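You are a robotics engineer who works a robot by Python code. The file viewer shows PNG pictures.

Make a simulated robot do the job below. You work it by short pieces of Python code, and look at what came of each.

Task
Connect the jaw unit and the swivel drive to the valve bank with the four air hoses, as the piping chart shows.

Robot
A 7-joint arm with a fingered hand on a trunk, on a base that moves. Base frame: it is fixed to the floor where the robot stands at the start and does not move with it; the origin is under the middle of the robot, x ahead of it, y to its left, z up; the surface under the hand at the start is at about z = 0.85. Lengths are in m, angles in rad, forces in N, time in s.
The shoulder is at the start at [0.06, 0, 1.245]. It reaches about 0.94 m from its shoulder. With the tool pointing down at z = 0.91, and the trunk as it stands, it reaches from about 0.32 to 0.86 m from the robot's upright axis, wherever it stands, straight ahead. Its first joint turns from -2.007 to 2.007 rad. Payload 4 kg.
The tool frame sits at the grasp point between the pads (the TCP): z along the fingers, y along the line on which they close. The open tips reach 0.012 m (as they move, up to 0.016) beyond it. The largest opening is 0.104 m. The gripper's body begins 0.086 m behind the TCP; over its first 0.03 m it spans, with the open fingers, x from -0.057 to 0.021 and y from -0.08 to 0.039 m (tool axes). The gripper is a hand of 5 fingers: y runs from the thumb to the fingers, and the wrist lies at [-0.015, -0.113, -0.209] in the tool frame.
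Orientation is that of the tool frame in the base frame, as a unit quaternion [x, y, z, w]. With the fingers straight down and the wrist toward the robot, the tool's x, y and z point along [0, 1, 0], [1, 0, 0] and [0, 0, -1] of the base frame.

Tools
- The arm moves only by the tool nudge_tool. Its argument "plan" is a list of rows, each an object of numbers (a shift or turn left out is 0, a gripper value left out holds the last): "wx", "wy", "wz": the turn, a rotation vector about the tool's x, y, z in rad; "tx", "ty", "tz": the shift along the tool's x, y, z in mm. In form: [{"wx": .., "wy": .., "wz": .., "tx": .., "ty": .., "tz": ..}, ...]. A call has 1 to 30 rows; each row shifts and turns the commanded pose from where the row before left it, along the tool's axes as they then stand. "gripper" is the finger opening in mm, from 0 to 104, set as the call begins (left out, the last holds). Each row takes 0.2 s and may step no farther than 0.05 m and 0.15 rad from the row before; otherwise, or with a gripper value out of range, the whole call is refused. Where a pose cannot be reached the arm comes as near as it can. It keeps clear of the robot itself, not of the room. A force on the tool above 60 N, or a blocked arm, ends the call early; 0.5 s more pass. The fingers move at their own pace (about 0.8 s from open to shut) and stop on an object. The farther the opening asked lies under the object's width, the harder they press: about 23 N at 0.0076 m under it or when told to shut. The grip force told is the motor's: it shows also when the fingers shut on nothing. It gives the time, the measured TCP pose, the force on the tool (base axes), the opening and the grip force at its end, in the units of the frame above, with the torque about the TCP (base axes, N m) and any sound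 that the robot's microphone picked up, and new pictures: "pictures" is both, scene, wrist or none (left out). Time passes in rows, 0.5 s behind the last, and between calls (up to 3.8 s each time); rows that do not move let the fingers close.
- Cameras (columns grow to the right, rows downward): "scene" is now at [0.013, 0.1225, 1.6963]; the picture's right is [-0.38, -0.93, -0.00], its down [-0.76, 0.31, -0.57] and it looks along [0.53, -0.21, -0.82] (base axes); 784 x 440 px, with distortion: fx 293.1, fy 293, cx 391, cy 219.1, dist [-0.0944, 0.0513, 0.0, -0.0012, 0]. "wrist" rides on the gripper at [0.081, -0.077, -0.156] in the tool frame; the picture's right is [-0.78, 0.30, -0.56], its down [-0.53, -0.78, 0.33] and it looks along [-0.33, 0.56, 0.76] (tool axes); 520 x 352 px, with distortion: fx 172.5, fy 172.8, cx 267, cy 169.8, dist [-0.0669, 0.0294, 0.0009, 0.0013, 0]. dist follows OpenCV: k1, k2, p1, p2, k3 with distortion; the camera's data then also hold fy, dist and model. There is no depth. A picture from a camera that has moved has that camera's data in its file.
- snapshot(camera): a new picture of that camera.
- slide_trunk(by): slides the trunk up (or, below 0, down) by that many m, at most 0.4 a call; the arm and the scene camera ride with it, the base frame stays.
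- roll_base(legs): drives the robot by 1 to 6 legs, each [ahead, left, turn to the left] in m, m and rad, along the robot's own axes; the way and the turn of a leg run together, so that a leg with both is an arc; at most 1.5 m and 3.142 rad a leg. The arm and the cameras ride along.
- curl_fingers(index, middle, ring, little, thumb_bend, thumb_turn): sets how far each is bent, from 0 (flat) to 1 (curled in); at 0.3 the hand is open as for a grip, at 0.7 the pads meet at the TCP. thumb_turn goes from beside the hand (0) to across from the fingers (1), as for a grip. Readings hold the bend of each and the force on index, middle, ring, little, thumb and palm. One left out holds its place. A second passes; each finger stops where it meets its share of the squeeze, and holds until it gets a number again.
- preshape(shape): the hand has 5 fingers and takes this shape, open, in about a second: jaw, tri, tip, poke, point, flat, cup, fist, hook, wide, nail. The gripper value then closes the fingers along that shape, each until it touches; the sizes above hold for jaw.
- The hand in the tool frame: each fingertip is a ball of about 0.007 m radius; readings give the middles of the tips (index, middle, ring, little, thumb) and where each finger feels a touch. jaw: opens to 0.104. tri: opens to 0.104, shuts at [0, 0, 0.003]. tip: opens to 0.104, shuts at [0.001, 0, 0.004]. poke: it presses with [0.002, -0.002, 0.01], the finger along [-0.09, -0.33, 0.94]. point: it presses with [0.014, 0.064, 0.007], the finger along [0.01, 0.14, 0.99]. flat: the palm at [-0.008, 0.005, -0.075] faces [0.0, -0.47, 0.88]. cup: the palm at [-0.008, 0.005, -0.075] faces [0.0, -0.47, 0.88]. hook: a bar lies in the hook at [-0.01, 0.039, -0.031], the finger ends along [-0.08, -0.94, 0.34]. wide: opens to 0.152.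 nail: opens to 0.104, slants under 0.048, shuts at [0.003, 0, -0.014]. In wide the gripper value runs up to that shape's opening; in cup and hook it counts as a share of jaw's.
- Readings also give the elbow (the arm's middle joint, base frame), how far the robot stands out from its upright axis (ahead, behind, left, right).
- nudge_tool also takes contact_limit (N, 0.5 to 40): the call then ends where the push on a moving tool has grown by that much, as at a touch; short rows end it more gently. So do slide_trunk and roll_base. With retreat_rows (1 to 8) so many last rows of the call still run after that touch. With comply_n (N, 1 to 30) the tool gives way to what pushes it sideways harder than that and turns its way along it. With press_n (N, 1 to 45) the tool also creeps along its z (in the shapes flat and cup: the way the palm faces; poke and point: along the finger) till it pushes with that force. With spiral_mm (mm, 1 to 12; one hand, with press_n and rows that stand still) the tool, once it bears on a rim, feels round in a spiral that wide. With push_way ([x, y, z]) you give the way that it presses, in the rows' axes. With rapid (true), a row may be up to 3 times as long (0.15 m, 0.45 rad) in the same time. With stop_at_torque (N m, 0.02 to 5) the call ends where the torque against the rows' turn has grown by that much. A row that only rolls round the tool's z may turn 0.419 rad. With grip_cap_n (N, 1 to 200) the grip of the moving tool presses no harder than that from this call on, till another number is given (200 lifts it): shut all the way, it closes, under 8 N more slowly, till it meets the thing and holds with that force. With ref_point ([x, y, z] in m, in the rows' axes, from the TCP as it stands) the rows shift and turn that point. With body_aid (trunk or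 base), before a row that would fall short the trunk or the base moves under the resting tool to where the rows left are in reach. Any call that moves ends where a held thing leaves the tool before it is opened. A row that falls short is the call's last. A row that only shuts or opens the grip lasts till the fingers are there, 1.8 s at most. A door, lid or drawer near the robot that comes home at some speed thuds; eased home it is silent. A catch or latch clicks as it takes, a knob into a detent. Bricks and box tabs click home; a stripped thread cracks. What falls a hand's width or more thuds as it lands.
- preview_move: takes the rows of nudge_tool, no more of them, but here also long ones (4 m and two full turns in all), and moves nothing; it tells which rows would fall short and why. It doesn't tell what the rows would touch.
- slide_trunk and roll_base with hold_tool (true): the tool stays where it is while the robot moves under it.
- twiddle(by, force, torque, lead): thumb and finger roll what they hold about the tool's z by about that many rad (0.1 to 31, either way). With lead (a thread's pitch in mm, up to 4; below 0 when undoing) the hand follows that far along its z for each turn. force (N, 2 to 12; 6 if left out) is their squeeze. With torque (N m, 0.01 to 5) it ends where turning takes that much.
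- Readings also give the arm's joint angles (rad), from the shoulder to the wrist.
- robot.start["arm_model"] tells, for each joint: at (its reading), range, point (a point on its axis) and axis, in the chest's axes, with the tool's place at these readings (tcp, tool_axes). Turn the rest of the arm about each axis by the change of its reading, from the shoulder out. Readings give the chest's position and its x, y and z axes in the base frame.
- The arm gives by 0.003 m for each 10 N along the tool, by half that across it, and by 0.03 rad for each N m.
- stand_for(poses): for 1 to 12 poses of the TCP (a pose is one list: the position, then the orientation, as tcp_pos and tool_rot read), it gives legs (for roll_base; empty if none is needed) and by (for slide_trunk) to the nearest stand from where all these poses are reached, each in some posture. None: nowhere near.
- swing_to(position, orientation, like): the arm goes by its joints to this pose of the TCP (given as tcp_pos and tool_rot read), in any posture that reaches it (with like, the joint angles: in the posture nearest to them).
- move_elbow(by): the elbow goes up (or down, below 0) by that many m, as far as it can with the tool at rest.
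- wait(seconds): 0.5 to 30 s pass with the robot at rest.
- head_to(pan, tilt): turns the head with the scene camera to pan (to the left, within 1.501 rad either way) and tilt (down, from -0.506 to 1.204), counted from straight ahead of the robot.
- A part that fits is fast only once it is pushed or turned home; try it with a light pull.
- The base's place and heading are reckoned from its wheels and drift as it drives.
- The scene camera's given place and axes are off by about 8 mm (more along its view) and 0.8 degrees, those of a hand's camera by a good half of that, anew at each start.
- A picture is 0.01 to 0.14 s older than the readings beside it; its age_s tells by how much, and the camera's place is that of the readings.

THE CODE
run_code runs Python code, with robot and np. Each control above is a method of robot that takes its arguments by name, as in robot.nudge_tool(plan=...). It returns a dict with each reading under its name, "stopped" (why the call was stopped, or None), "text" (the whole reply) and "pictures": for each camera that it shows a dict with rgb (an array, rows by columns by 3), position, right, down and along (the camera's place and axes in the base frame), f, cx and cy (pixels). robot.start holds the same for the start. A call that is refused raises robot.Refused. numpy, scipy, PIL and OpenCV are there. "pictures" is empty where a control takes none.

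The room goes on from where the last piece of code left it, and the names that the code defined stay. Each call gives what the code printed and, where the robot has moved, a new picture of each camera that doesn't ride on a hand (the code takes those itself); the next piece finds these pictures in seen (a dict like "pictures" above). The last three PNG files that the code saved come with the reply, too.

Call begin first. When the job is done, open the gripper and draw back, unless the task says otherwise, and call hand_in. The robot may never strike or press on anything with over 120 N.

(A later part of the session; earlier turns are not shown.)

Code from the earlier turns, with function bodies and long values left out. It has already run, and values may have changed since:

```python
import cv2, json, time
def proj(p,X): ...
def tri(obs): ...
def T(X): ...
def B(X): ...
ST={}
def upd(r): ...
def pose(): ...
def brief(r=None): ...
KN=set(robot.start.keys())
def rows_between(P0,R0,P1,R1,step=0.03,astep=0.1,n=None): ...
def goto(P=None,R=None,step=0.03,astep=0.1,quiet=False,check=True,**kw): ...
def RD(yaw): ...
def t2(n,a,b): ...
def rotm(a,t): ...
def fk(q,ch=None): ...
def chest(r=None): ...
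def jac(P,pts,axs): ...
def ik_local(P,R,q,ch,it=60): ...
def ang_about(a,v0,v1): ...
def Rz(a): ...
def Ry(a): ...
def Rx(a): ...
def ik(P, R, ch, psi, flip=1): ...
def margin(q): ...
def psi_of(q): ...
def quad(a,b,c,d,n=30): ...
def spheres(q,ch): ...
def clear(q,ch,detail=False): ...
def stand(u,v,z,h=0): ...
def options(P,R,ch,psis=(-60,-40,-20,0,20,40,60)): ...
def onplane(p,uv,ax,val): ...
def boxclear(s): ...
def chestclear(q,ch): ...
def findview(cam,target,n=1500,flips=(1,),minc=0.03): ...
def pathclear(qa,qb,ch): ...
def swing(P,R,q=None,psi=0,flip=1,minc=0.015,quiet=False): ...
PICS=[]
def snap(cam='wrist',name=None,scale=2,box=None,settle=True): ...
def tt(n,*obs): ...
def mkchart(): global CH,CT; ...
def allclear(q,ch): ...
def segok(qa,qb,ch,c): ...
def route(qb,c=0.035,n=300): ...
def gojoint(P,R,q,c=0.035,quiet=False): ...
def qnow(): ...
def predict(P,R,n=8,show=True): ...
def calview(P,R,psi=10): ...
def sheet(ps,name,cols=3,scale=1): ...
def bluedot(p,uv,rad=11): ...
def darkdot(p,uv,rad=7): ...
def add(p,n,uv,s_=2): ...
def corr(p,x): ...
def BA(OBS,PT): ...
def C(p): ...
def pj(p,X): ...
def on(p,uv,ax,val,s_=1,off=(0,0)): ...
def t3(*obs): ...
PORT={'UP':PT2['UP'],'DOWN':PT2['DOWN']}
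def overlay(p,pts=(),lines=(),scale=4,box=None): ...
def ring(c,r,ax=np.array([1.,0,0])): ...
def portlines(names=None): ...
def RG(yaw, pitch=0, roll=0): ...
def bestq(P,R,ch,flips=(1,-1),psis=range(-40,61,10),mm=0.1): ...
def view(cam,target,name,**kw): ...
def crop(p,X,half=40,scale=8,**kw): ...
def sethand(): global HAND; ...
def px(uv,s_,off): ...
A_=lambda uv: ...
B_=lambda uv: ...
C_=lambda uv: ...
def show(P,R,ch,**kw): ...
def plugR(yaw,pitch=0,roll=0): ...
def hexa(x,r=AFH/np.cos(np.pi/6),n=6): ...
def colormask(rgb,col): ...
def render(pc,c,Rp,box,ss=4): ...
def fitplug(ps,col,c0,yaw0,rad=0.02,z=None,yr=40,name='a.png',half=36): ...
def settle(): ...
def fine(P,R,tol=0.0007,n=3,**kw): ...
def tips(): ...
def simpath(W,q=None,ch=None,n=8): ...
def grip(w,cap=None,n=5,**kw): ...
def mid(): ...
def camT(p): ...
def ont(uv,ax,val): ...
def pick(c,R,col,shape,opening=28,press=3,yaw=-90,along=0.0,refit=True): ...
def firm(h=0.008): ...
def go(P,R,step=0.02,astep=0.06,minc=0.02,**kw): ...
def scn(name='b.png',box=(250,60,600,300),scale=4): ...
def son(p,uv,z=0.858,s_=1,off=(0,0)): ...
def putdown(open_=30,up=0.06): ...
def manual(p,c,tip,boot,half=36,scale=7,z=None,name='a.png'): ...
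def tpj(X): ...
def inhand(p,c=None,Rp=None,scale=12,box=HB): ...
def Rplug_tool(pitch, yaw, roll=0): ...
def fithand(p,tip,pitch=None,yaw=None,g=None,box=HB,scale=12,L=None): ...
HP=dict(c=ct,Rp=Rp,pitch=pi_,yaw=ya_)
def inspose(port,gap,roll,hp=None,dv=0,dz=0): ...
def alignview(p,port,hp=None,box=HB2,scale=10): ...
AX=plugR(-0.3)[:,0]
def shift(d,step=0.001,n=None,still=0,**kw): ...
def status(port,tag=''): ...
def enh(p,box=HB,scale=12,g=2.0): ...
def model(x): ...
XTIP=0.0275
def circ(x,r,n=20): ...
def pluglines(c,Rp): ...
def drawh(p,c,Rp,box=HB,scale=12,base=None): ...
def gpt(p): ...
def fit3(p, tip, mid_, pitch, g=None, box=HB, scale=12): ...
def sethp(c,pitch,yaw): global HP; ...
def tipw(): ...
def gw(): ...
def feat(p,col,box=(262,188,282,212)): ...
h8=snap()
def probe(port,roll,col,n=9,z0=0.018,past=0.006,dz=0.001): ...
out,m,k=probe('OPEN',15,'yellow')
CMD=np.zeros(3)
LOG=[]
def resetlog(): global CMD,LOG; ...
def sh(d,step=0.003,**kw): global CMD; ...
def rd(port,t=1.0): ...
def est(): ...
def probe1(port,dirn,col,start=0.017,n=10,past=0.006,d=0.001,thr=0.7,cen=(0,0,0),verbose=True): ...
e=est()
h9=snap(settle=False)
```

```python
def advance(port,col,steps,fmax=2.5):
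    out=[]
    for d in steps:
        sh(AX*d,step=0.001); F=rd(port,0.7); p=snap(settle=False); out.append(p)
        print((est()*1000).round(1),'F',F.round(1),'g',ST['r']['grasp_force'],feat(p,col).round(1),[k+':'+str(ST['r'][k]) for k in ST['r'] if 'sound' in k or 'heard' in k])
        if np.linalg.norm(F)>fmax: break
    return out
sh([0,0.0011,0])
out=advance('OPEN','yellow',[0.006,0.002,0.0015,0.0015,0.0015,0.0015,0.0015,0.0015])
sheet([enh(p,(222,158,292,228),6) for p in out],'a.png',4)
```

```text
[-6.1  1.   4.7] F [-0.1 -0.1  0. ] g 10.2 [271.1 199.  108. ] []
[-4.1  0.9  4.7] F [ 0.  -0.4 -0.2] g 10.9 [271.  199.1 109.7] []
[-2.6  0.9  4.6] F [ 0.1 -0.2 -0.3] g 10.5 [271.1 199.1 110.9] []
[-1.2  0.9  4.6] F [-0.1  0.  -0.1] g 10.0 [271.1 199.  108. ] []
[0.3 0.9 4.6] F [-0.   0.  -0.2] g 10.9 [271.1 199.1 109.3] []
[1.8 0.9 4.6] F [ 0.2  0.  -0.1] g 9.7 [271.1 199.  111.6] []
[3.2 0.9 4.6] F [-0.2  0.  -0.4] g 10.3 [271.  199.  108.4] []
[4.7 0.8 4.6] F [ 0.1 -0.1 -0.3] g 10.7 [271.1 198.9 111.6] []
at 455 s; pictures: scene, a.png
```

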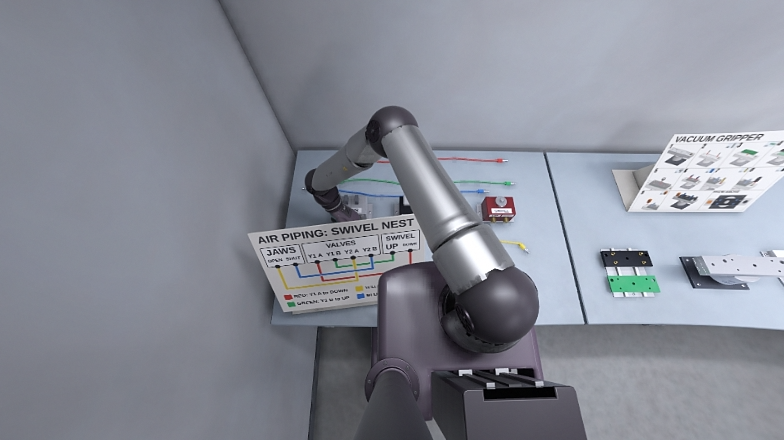

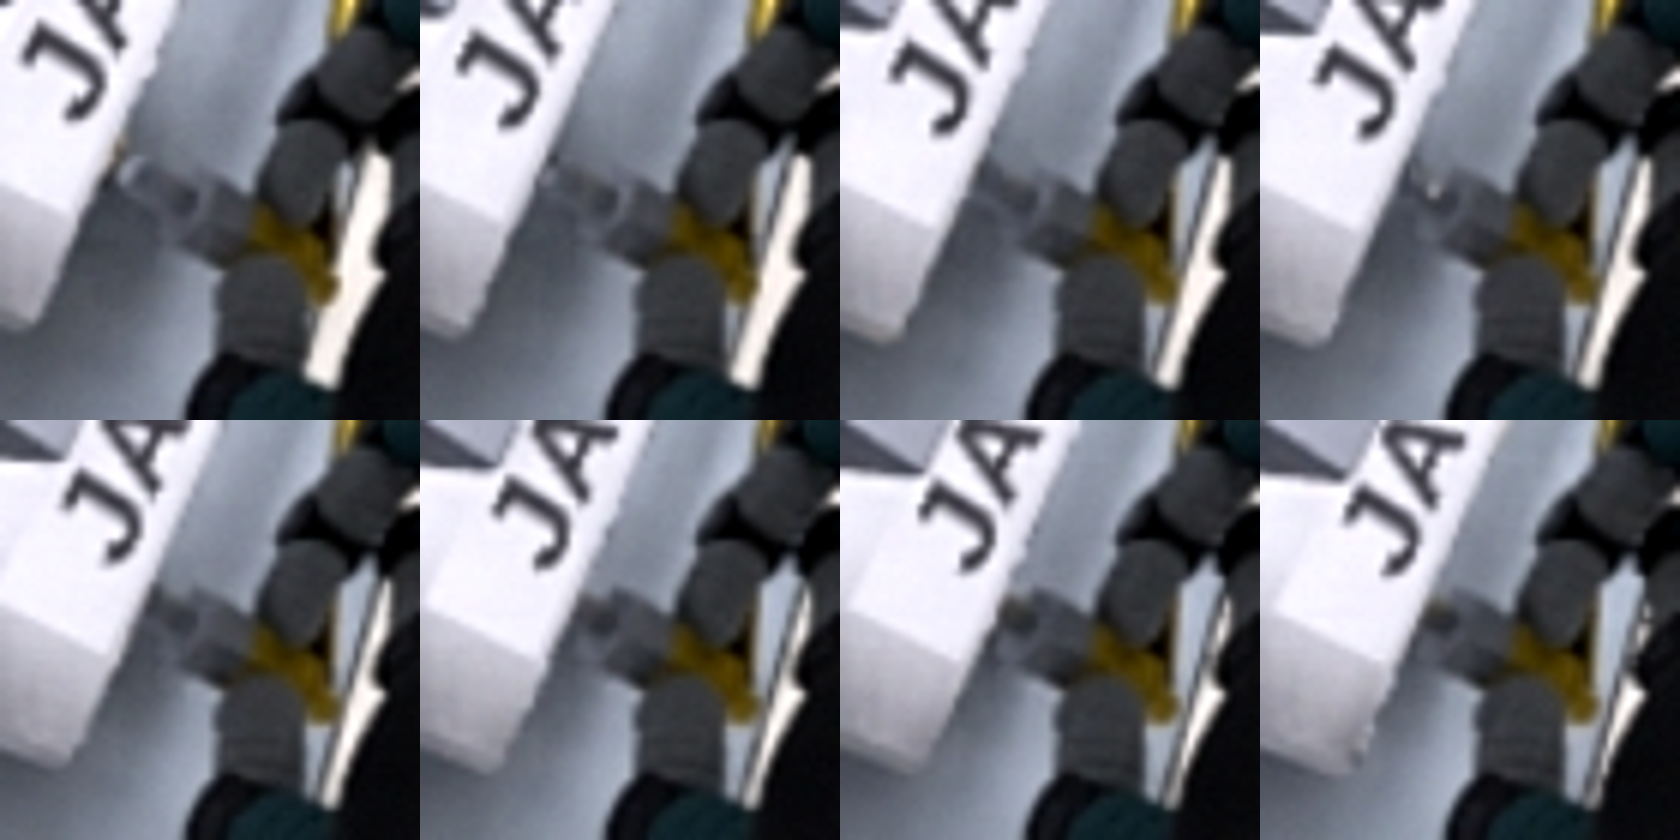

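```python
out=advance('OPEN','yellow',[0.0015]*8,fmax=4)
sheet([enh(p,(222,158,292,228),6) for p in out],'a.png',4); print(ST['r']['text'][-300:])
```

```text
[6.1 0.8 4.6] F [-3.6  0.4  1.1] g 22.9 [271.3 199.5  95.1] []
[7.5 0.8 4.6] F [-5.6  0.5  0.8] g 22.9 [271.4 199.7  96.3] []
3803]
trunk travel left (down, up): [-0.972, 0.018]
robot x, y, heading: [0.3281, -0.1876, -0.383]
stands out: [0.5, 0.276, 0.422, 0.276]
chest position: [0.3314, -0.1885, 1.3922]
chest axes: [[0.9271, -0.3748, -0.001], [0.3748, 0.9271, -0.0018], [0.0016, 0.0013, 1.0]]
head pan, tilt: [-0.002, 1.15]
at 458 s; pictures: scene, a.png
```

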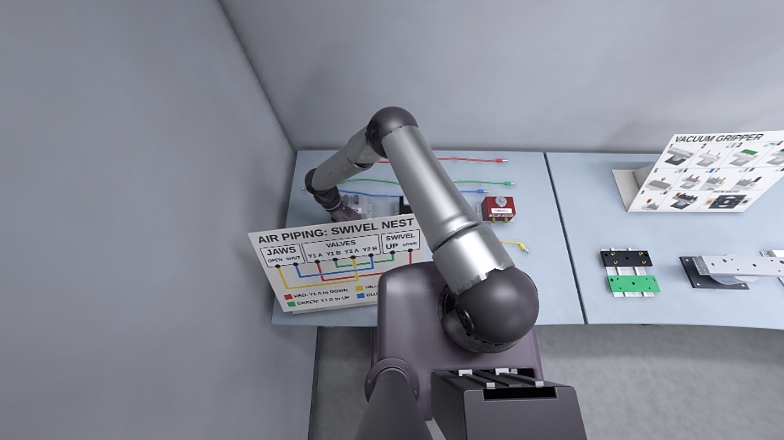

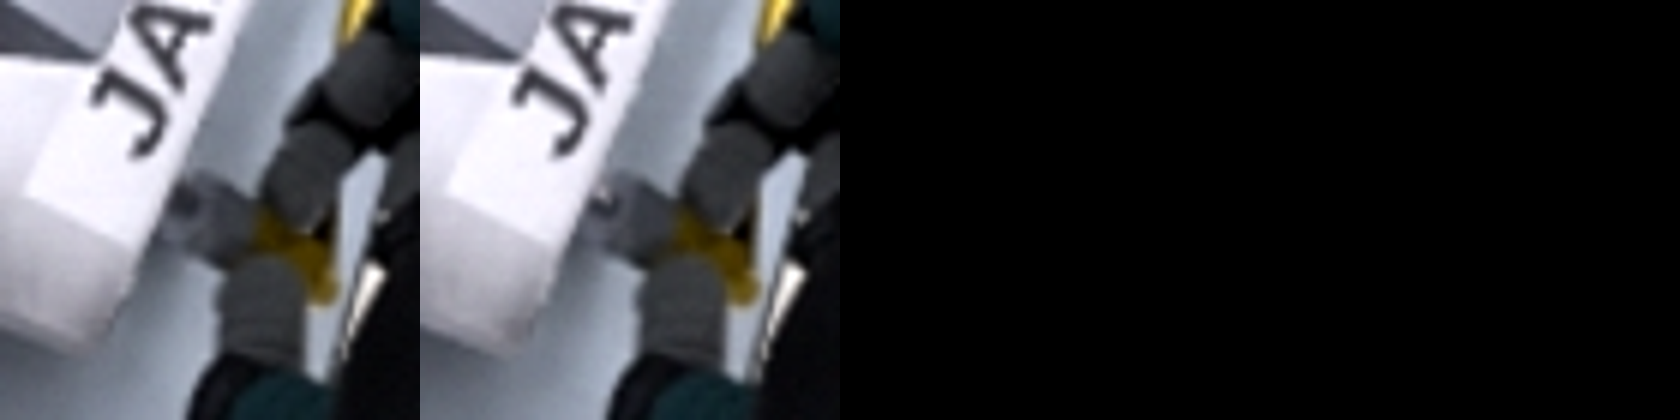

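```python
IGN={'touch','mean force',"joints allow a turn about the tool's z of"}
def upd(r):
    if 'tcp_pos' in r: ST['r']=r
    ex={k:r[k] for k in r if k not in KN and k not in IGN and not k.startswith('stopped')}
    if ex: print('   >>',ex)
    return r
out=advance('OPEN','yellow',[0.001]*8,fmax=14)
sheet([enh(p,(222,158,292,228),6) for p in out],'a.png',4); print(ST['r']['touch'])
```

```text
[8.4 0.8 4.6] F [-7.4  0.4  1.4] g 23.0 [271.4 199.6  94.1] []
[9.3 0.8 4.6] F [-7.6  0.4  1.4] g 22.8 [272.1 199.3  91.2] []
[10.1  0.8  4.6] F [-9.2  0.1  1.6] g 22.4 [272.1 199.4  92.2] []
[11.   0.8  4.6] F [-9.5  0.2  2. ] g 22.6 [272.  199.4  93.4] []
[11.9  0.8  4.6] F [-11.2   0.3   2.8] g 23.2 [273.3 199.5  74.4] []
[12.7  0.8  4.7] F [-11.2  -0.    3. ] g 23.1 [273.2 199.3  75.6] []
[13.6  0.8  4.7] F [-12.7   0.4   3.6] g 23.1 [274.8 199.4  93.3] []
[14.4  0.8  4.7] F [-13.7   1.2   4.3] g 22.8 [275.6 199.4 121.7] []
[[0.003, 0.0043, -0.0102], None, None, None, [0.0025, -0.0079, -0.0077]]
at 468 s; pictures: scene, a.png
```

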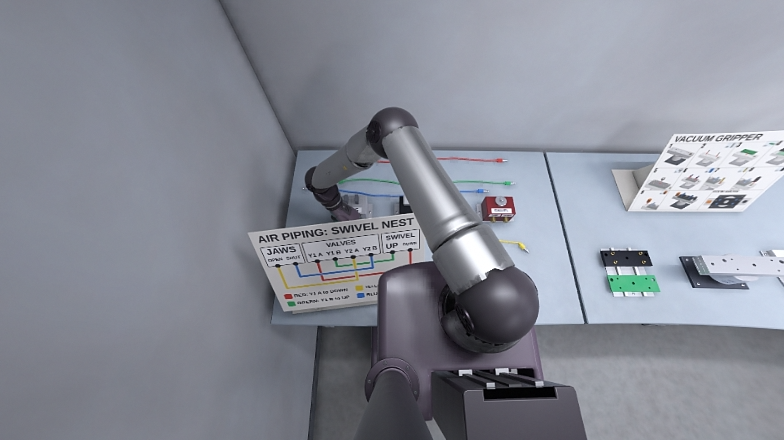

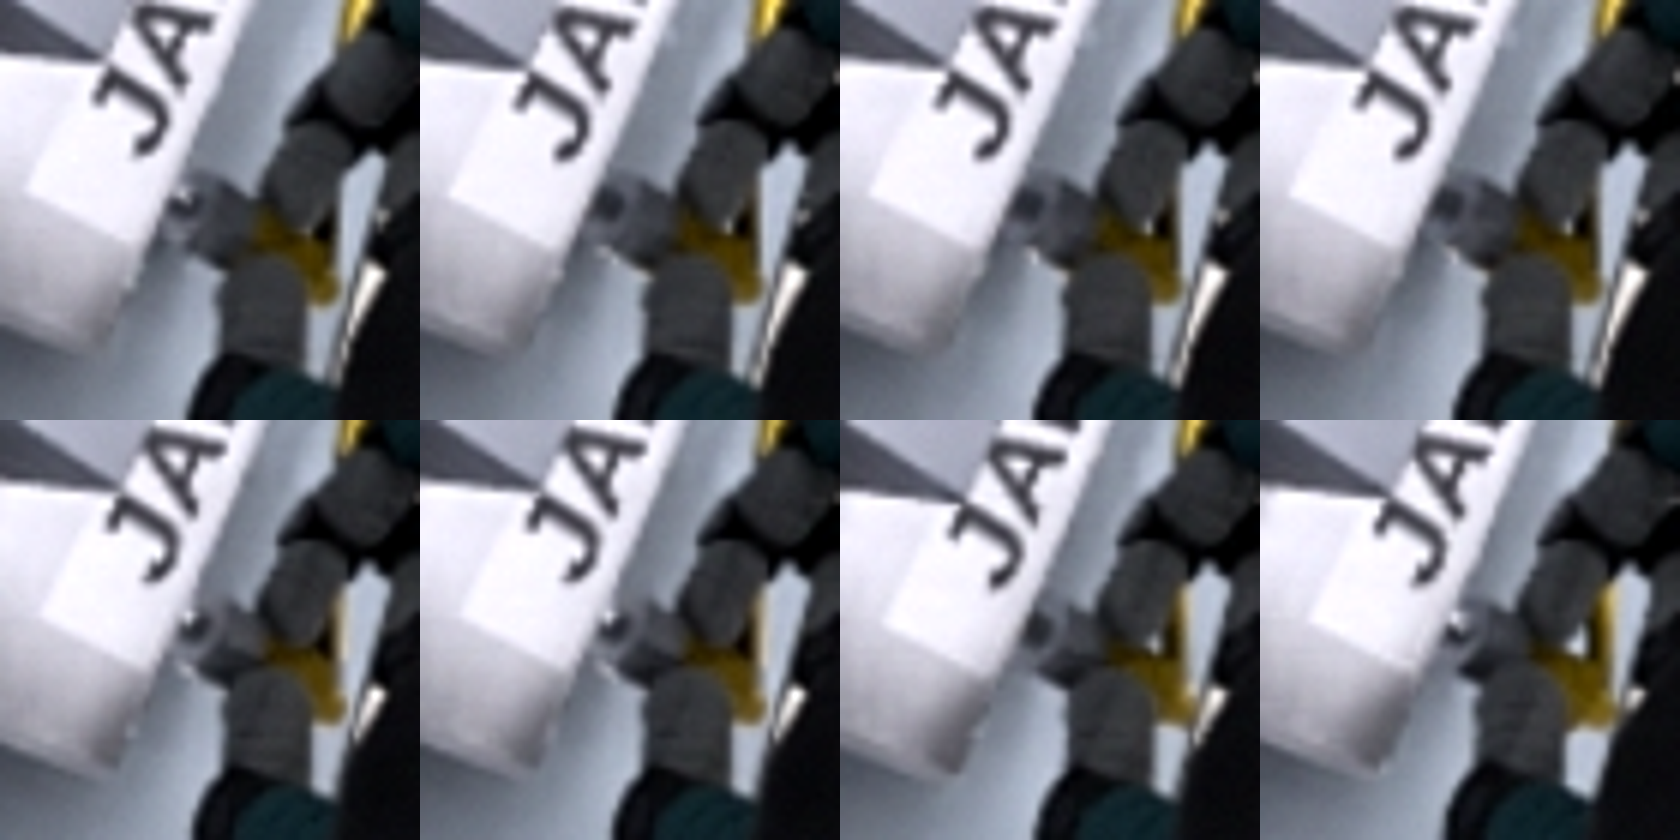

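```python
def st(port,col,tag=''):
    F=rd(port,0.7); p=snap(settle=False); print(tag,(est()*1000).round(1),'F',F.round(1),'g',ST['r']['grasp_force'],ST['r']['gripper_width'],ST['r'].get('touch',[None])[::4]); return p
out=[]
sh(-AX*0.004,step=0.001); out.append(st('OPEN','yellow'))
for k in range(4):
    sh([0,0,-0.0013],step=0.001); out.append(st('OPEN','yellow'))
sheet([enh(p,(222,158,292,228),6) for p in out],'a.png',3)
```

```text
[10.4  0.9  4.7] F [-6.7  1.7  1.9] g 22.5 0.003 [[0.0031, 0.0051, -0.0105], [0.0045, -0.0085, -0.0071]]
 [10.3  0.9  3.4] F [-6.9  0.7  2.9] g 22.4 0.0033 [[0.0037, 0.005, -0.0112], [0.0038, -0.0086, -0.0065]]
 [10.2  0.9  2.1] F [-7.1  0.7  2.2] g 23.3 0.0025 [[0.0035, 0.0047, -0.0108], [0.0045, -0.0082, -0.0073]]
 [10.2  0.9  0.8] F [-6.7  0.7  1.4] g 23.2 0.0022 [[0.0026, 0.0051, -0.0113], [0.005, -0.008, -0.0074]]
 [10.1  1.  -0.5] F [-5.9 -0.1  1. ] g 23.4 0.0021 [[0.0029, 0.0047, -0.0115], [0.0065, -0.0084, -0.0081]]
at 475 s; pictures: scene, a.png
```

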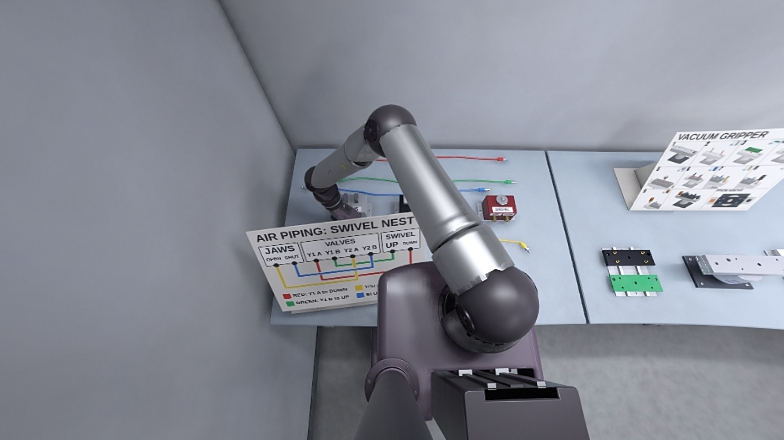

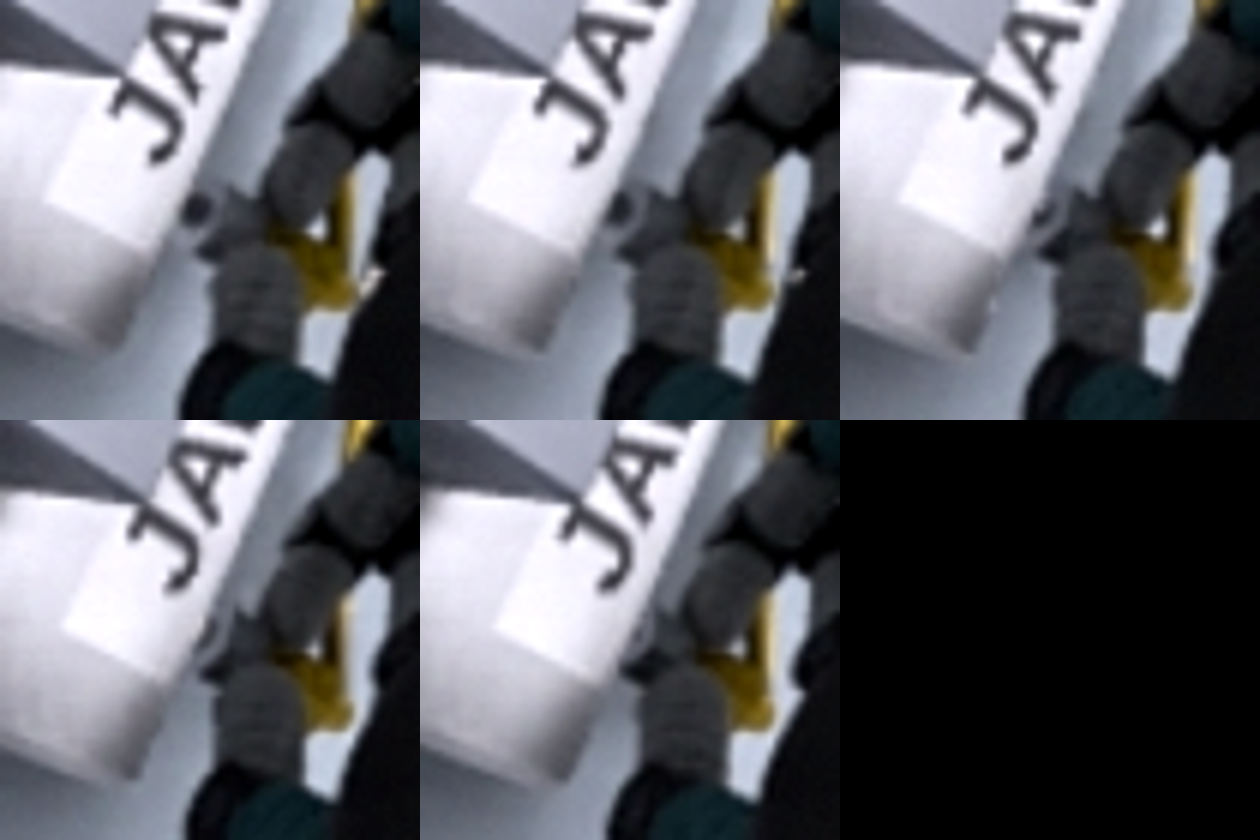

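```python
out=advance('OPEN','yellow',[0.001]*8,fmax=15)
sheet([enh(p,(222,158,292,228),6) for p in out],'a.png',4); print(ST['r']['touch'],ST['r']['fingertips'][::4])
```

```text
[11.1  1.  -0.5] F [-7.5  0.6  0.8] g 23.1 [275.7 200.8 101.3] []
[12.   1.  -0.5] F [-8.1  0.4  0.8] g 23.2 [276.1 200.4 109.8] []
[12.9  1.  -0.5] F [-10.8   0.4   1.8] g 23.1 [276.5 199.8 106.1] []
[13.8  1.  -0.5] F [-11.7  -0.3   2. ] g 23.4 [276.5 200.1 100.8] []
[14.8  1.  -0.5] F [-12.1   0.2   2. ] g 22.8 [276.8 199.4 108.2] []
[15.7  1.  -0.5] F [-12.3   0.2   2.4] g 23.3 [277.1 199.4 110.1] []
[16.5  1.  -0.5] F [-13.7   0.7   2.1] g 23.0 [277.3 199.4 114.2] []
[17.5  1.  -0.5] F [-12.7   0.6   2.7] g 23.0 [276.9 200.8 112.9] []
[[0.0017, 0.006, -0.0101], None, None, None, [0.003, -0.0078, -0.0069]] [[0.0043, 0.0085, -0.0131], [0.0021, -0.0111, -0.0151]]
at 484 s; pictures: scene, a.png
```

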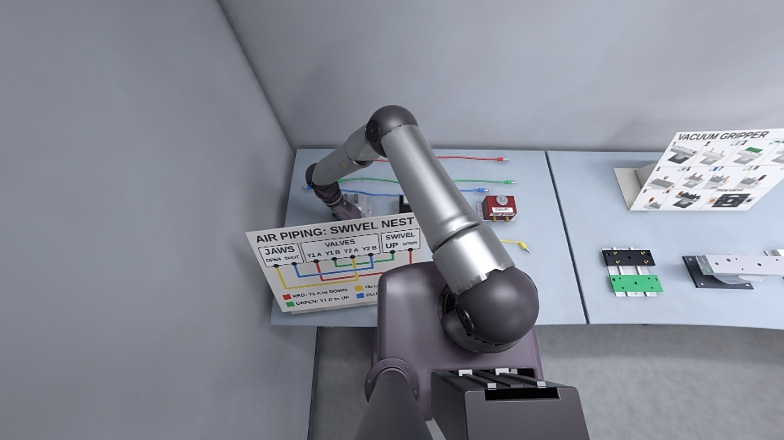

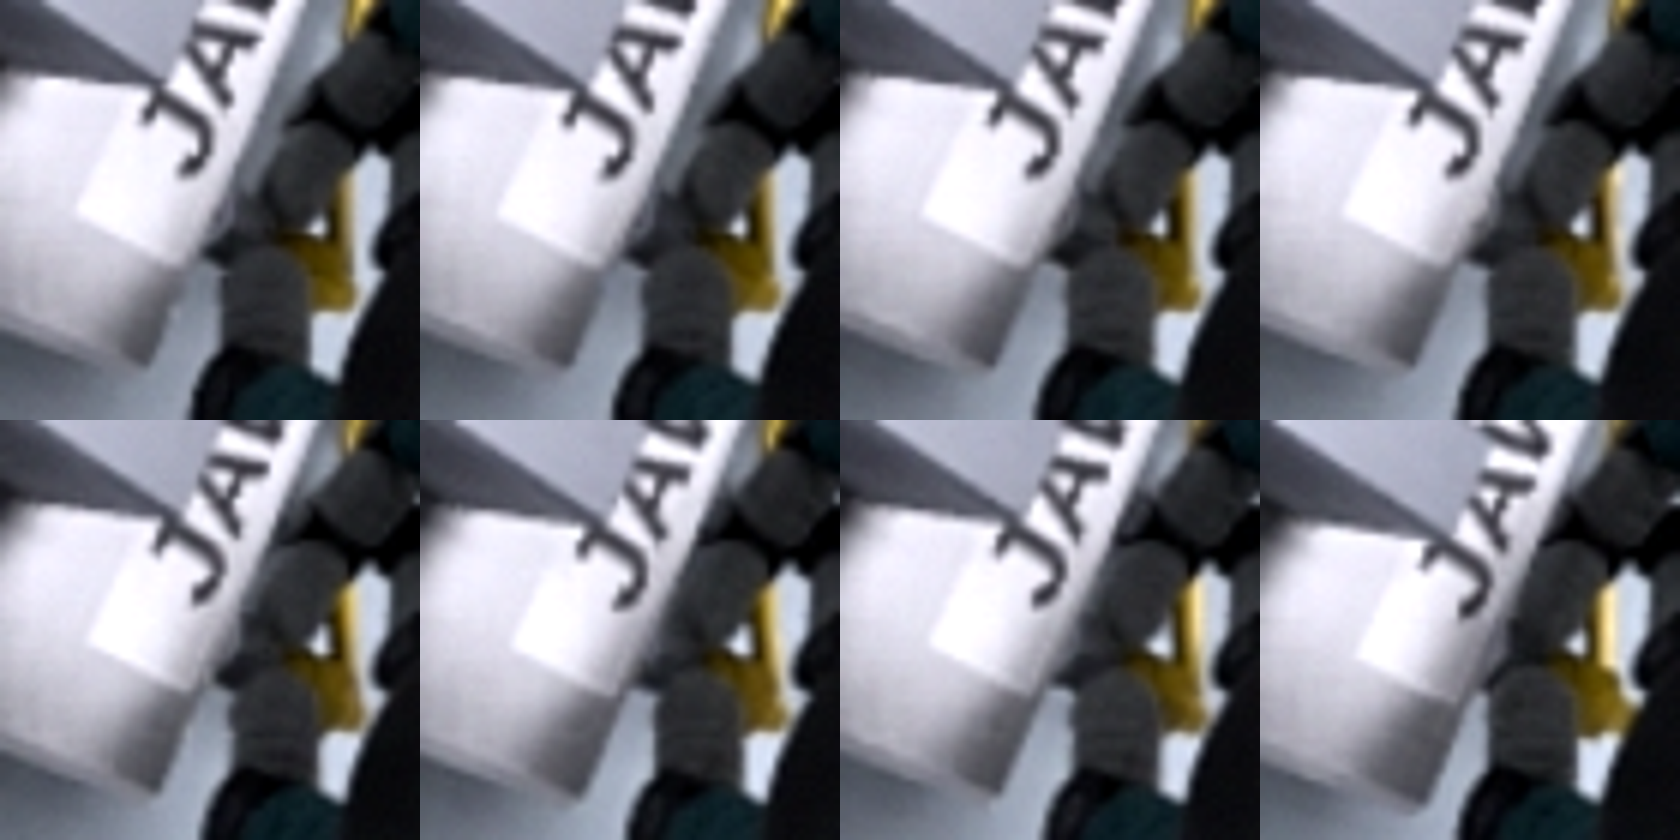

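```python
out=advance('OPEN','yellow',[0.001]*6,fmax=19)
sheet([enh(p,(222,158,302,238),6) for p in out],'a.png',3); print(ST['r']['touch'],ST['r']['fingertips'][::4],ST['r']['finger forces'])
```

```text
STOP stopped in row 1: the held thing left the tool; the commanded pose is 
scipy/ndimage/_measurements.py:1550: RuntimeWarning: invalid value encountered in scalar divide
  results = [sum_labels(input * grids[dir].astype(float), labels, index) / normalizer
[19.9 -0.4 -1.1] F [ 0.2 -0.1  0.7] g 22.2 [nan nan  0.] []
[21.1 -0.3 -1.2] F [ 0.1  0.1 -0.1] g 23.2 [nan nan  0.] []
[21.2 -0.3 -0.9] F [-0.2 -0.   0.2] g 22.8 [nan nan  0.] []
[22.2 -0.4 -1.2] F [-0.1  0.1  0.4] g 22.6 [nan nan  0.] []
[23.1 -0.4 -1.1] F [-0.5  0.1  0. ] g 22.7 [nan nan  0.] []
[24.2 -0.5 -1. ] F [-2.3  0.3  0. ] g 23.4 [nan nan  0.] []
Traceback (most recent call last):
  File "code75", line 3, in <module>
    sheet([enh(p,(222,158,302,238),6) for p in out],'a.png',3); print(ST['r']['touch'],ST['r']['fingertips'][::4],ST['r']['finger forces'])
                                                                      ~~~~~~~^^^^^^^^^
KeyError: 'touch'
at 492 s; pictures: scene, a.png
```

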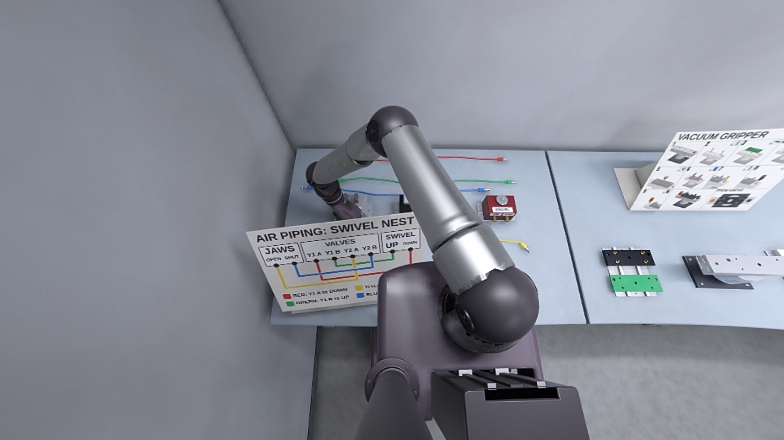

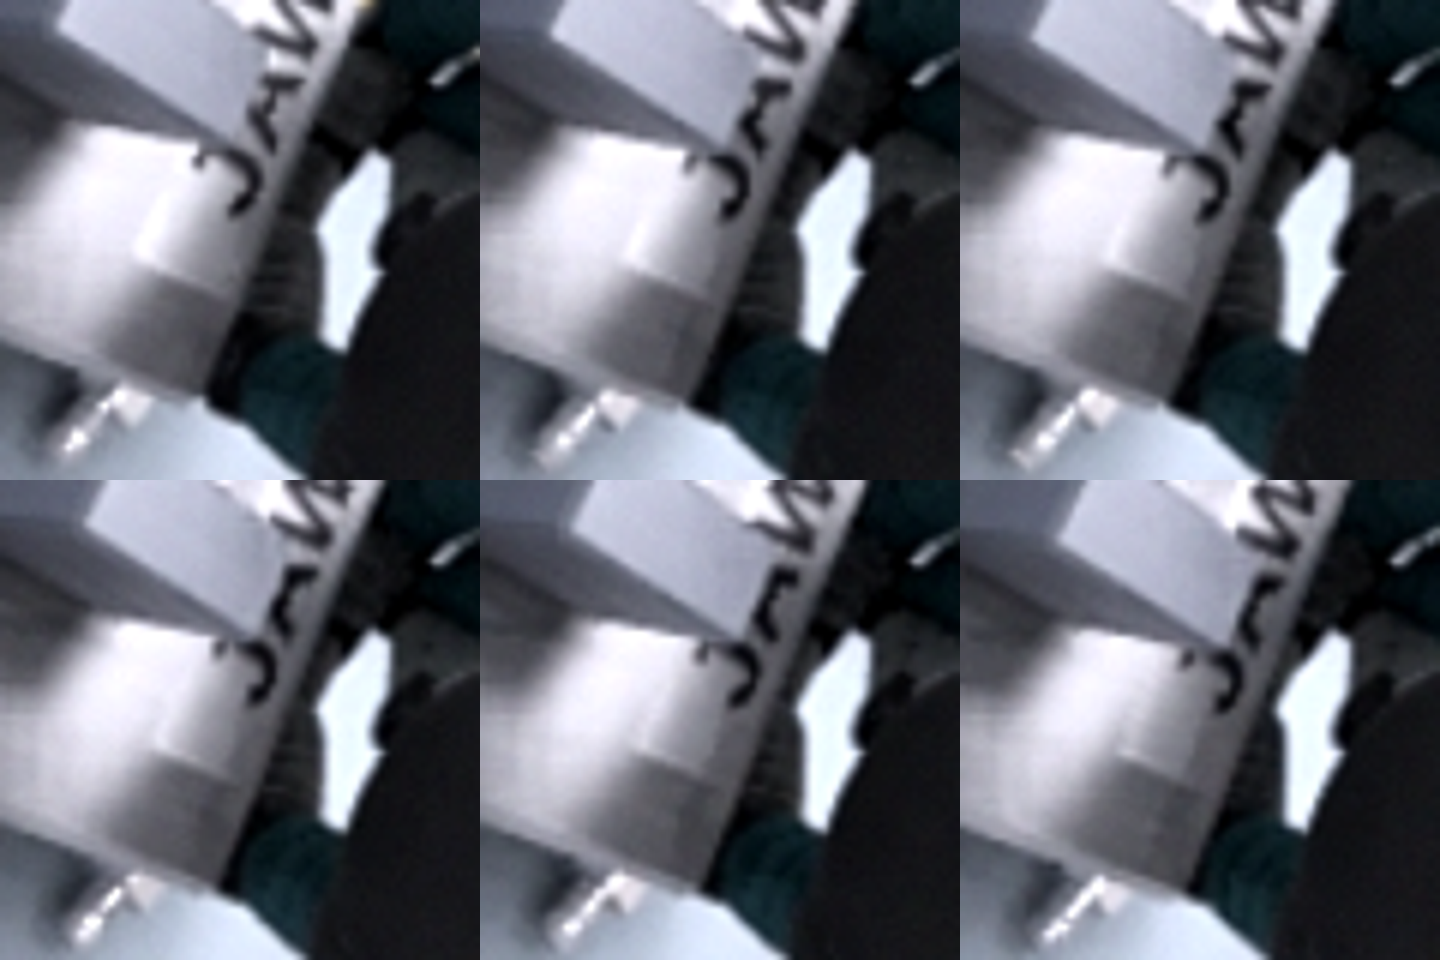

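```python
shift(-AX*0.02,step=0.003); shift([0,0,0.05],step=0.008); grip(28); sethand(); p=snap('wrist','a.png',3); scn()
```

```text
at 498 s; pictures: scene, a.png, b.png
```

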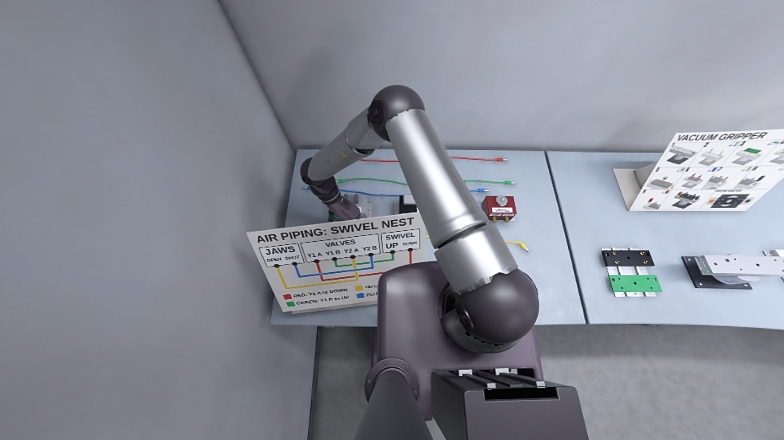

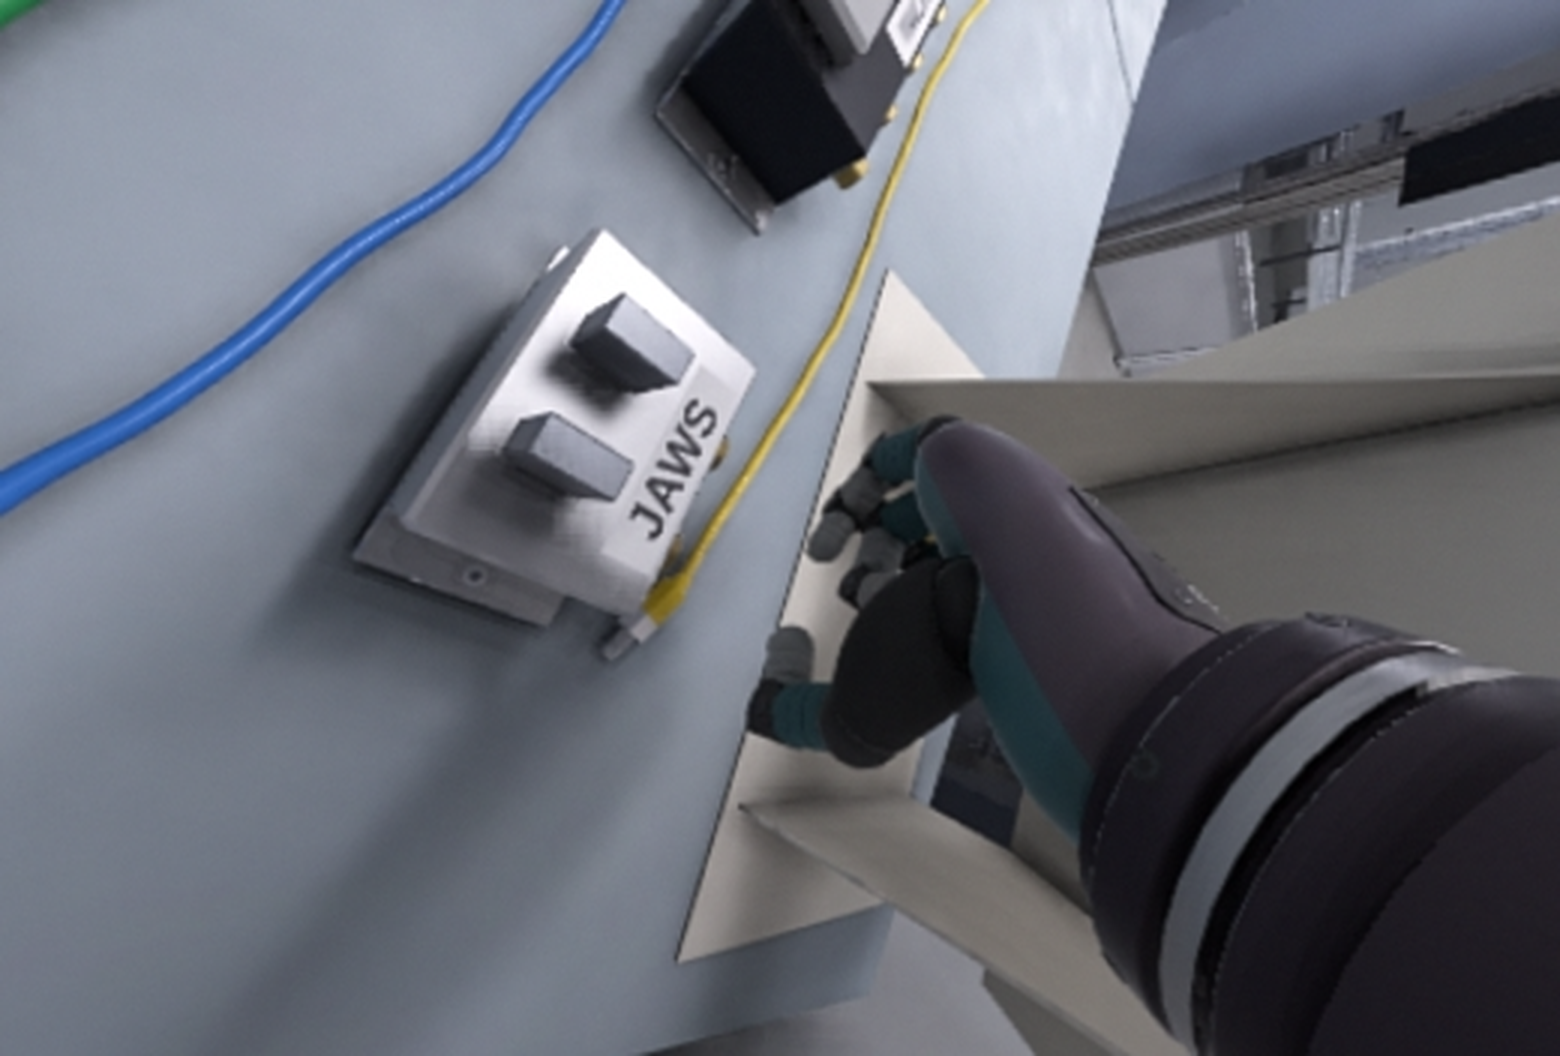

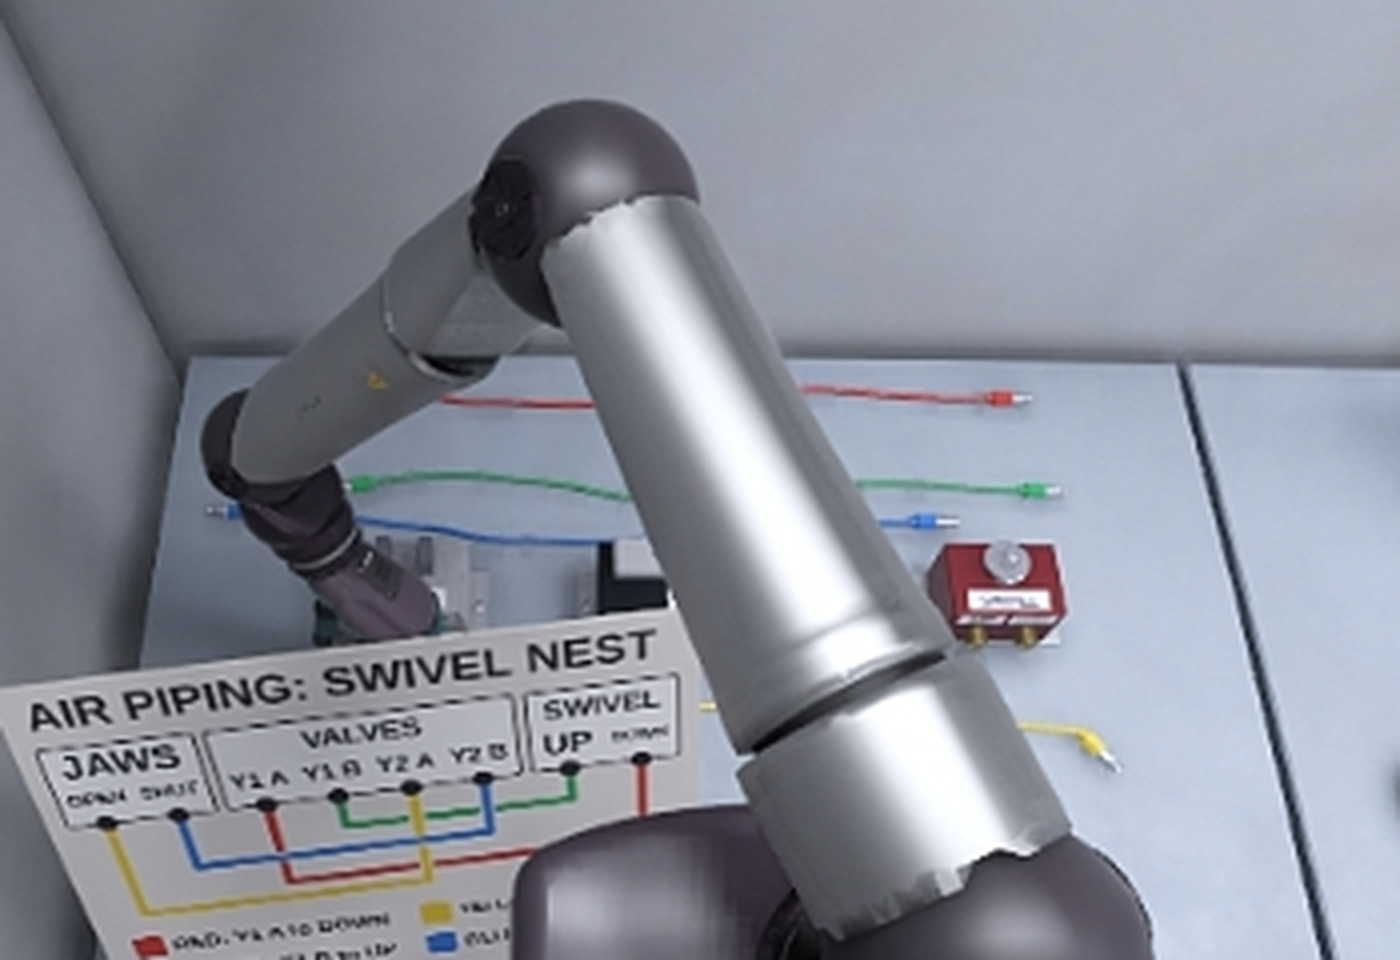

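```python
ids=[p['id'] for p in PICS[-45:]]
for p in PICS[-42:]:
    t=p['P']+p['R']@(HP['c']+HP['Rp'][:,0]*XTIP)-PORT['OPEN']; print(p['id'],(t*1000).round(1),T(p['r'].get('mean force',[0,0,0])).round(1),end=' | ')
```

```text
89 [  6.2 -12.    4. ] [-0.2 -0.2 -0.1] | 90 [ 7.3 -9.8  4.3] [ 0.2 -0.2 -0.2] | 91 [ 5.9 -9.   5.7] [-0.  -1.1 -0.2] | 92 [-13.4  -1.6   6. ] [-0.1 -0.3 -0.3] | 93 [-6.5  0.1  5. ] [-0.1 -0.1  0. ] | 94 [-6.1  0.4  4.3] [ 0.  -0.4 -0.2] | 95 [-2.8  0.4  3.4] [ 0.1 -0.2 -0.3] | 96 [-2.5  1.1  3.9] [-0.1  0.  -0.1] | 97 [-1.   0.6  5.7] [-0.   0.  -0.2] | 98 [1.1 0.5 4.2] [ 0.2  0.  -0.1] | 99 [1.6 1.1 4.9] [-0.2  0.  -0.4] | 100 [ 3.7 -1.2  5.7] [ 0.1 -0.1 -0.3] | 101 [3.8 1.1 4.6] [-3.6  0.4  1.1] | 102 [4.  1.3 4.7] [-5.6  0.5  0.8] | 103 [4.  1.4 4.7] [-7.4  0.4  1.4] | 104 [4.9 0.5 4.3] [-7.6  0.4  1.4] | 105 [5.  0.8 4.5] [-9.2  0.1  1.6] | 106 [5.  0.8 4.5] [-9.5  0.2  2. ] | 107 [6.3 1.7 5.2] [-11.2   0.3   2.8] | 108 [6.3 1.7 5.2] [-11.2  -0.    3. ] | 109 [7.7 0.3 4.8] [-12.7   0.4   3.6] | 110 [8.5 2.  4.3] [-13.7   1.2   4.3] | 111 [6.7 1.3 5.4] [-6.7  1.7  1.9] | 112 [7.1 1.3 2.9] [-6.9  0.7  2.9] | 113 [7.5 3.  2.1] [-7.1  0.7  2.2] | 114 [7.1 1.7 1.7] [-6.7  0.7  1.4] | 115 [ 8.5  2.4 -1.1] [-5.9 -0.1  1. ] | 116 [ 7.7  1.3 -0.5] [-7.5  0.6  0.8] | 117 [ 8.1  1.2 -0.4] [-8.1  0.4  0.8] | 118 [ 9.3  1.7 -0.1] [-10.8   0.4   1.8] | 119 [9.5 1.8 0.1] [-11.7  -0.3   2. ] | 120 [10.4  0.8 -2.1] [-12.1   0.2   2. ] | 121 [10.3  1.2 -0.9] [-12.3   0.2   2.4] | 122 [10.   1.3 -0.4] [-13.7   0.7   2.1] | 123 [12.8  0.7  1.1] [-12.7   0.6   2.7] | 124 [19.9 -0.4 -1.1] [ 0.2 -0.1  0.7] | 125 [21.4 -0.3 -1.2] [ 0.1  0.1 -0.1] | 126 [19.4 -0.1 -0.4] [-0.2 -0.   0.2] | 127 [22.2 -0.6 -2. ] [-0.1  0.1  0.4] | 128 [22.5 -0.5 -0.5] [-0.5  0.1  0. ]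 | 129 [24.6 -0.8 -0.7] [-2.3  0.3  0. ] | 130 [ 3.5 -0.8 50.5] [0.1 0.1 0.2] |
at 498 s; pictures: none, as the robot has not moved
```

```python
def enhw(p,port,box=(222,158,302,238),scale=9):
    im=enh(p,box,scale); f=lambda X:((pj(p,X)-box[:2]+.5)*scale-.5)
    for L in [ring(PORT[port],0.009),ring(PORT[port],0.0035),np.array([PORT[port]+[-0.05,0,0],PORT[port]])]+[ring(PORT[port]+[-d,0,0],0.0005) for d in (0.01,0.02,0.03,0.04)]:
        cv2.polylines(im,[np.round(f(L)*16).astype(np.int32)],False,(255,0,0),1,cv2.LINE_AA,4)
    return im
sheet([enhw(PICS[i],'OPEN',scale=7) for i in (92,100,110,112,115,122)],'a.png',3)
```

```text
at 498 s; pictures: a.png
```

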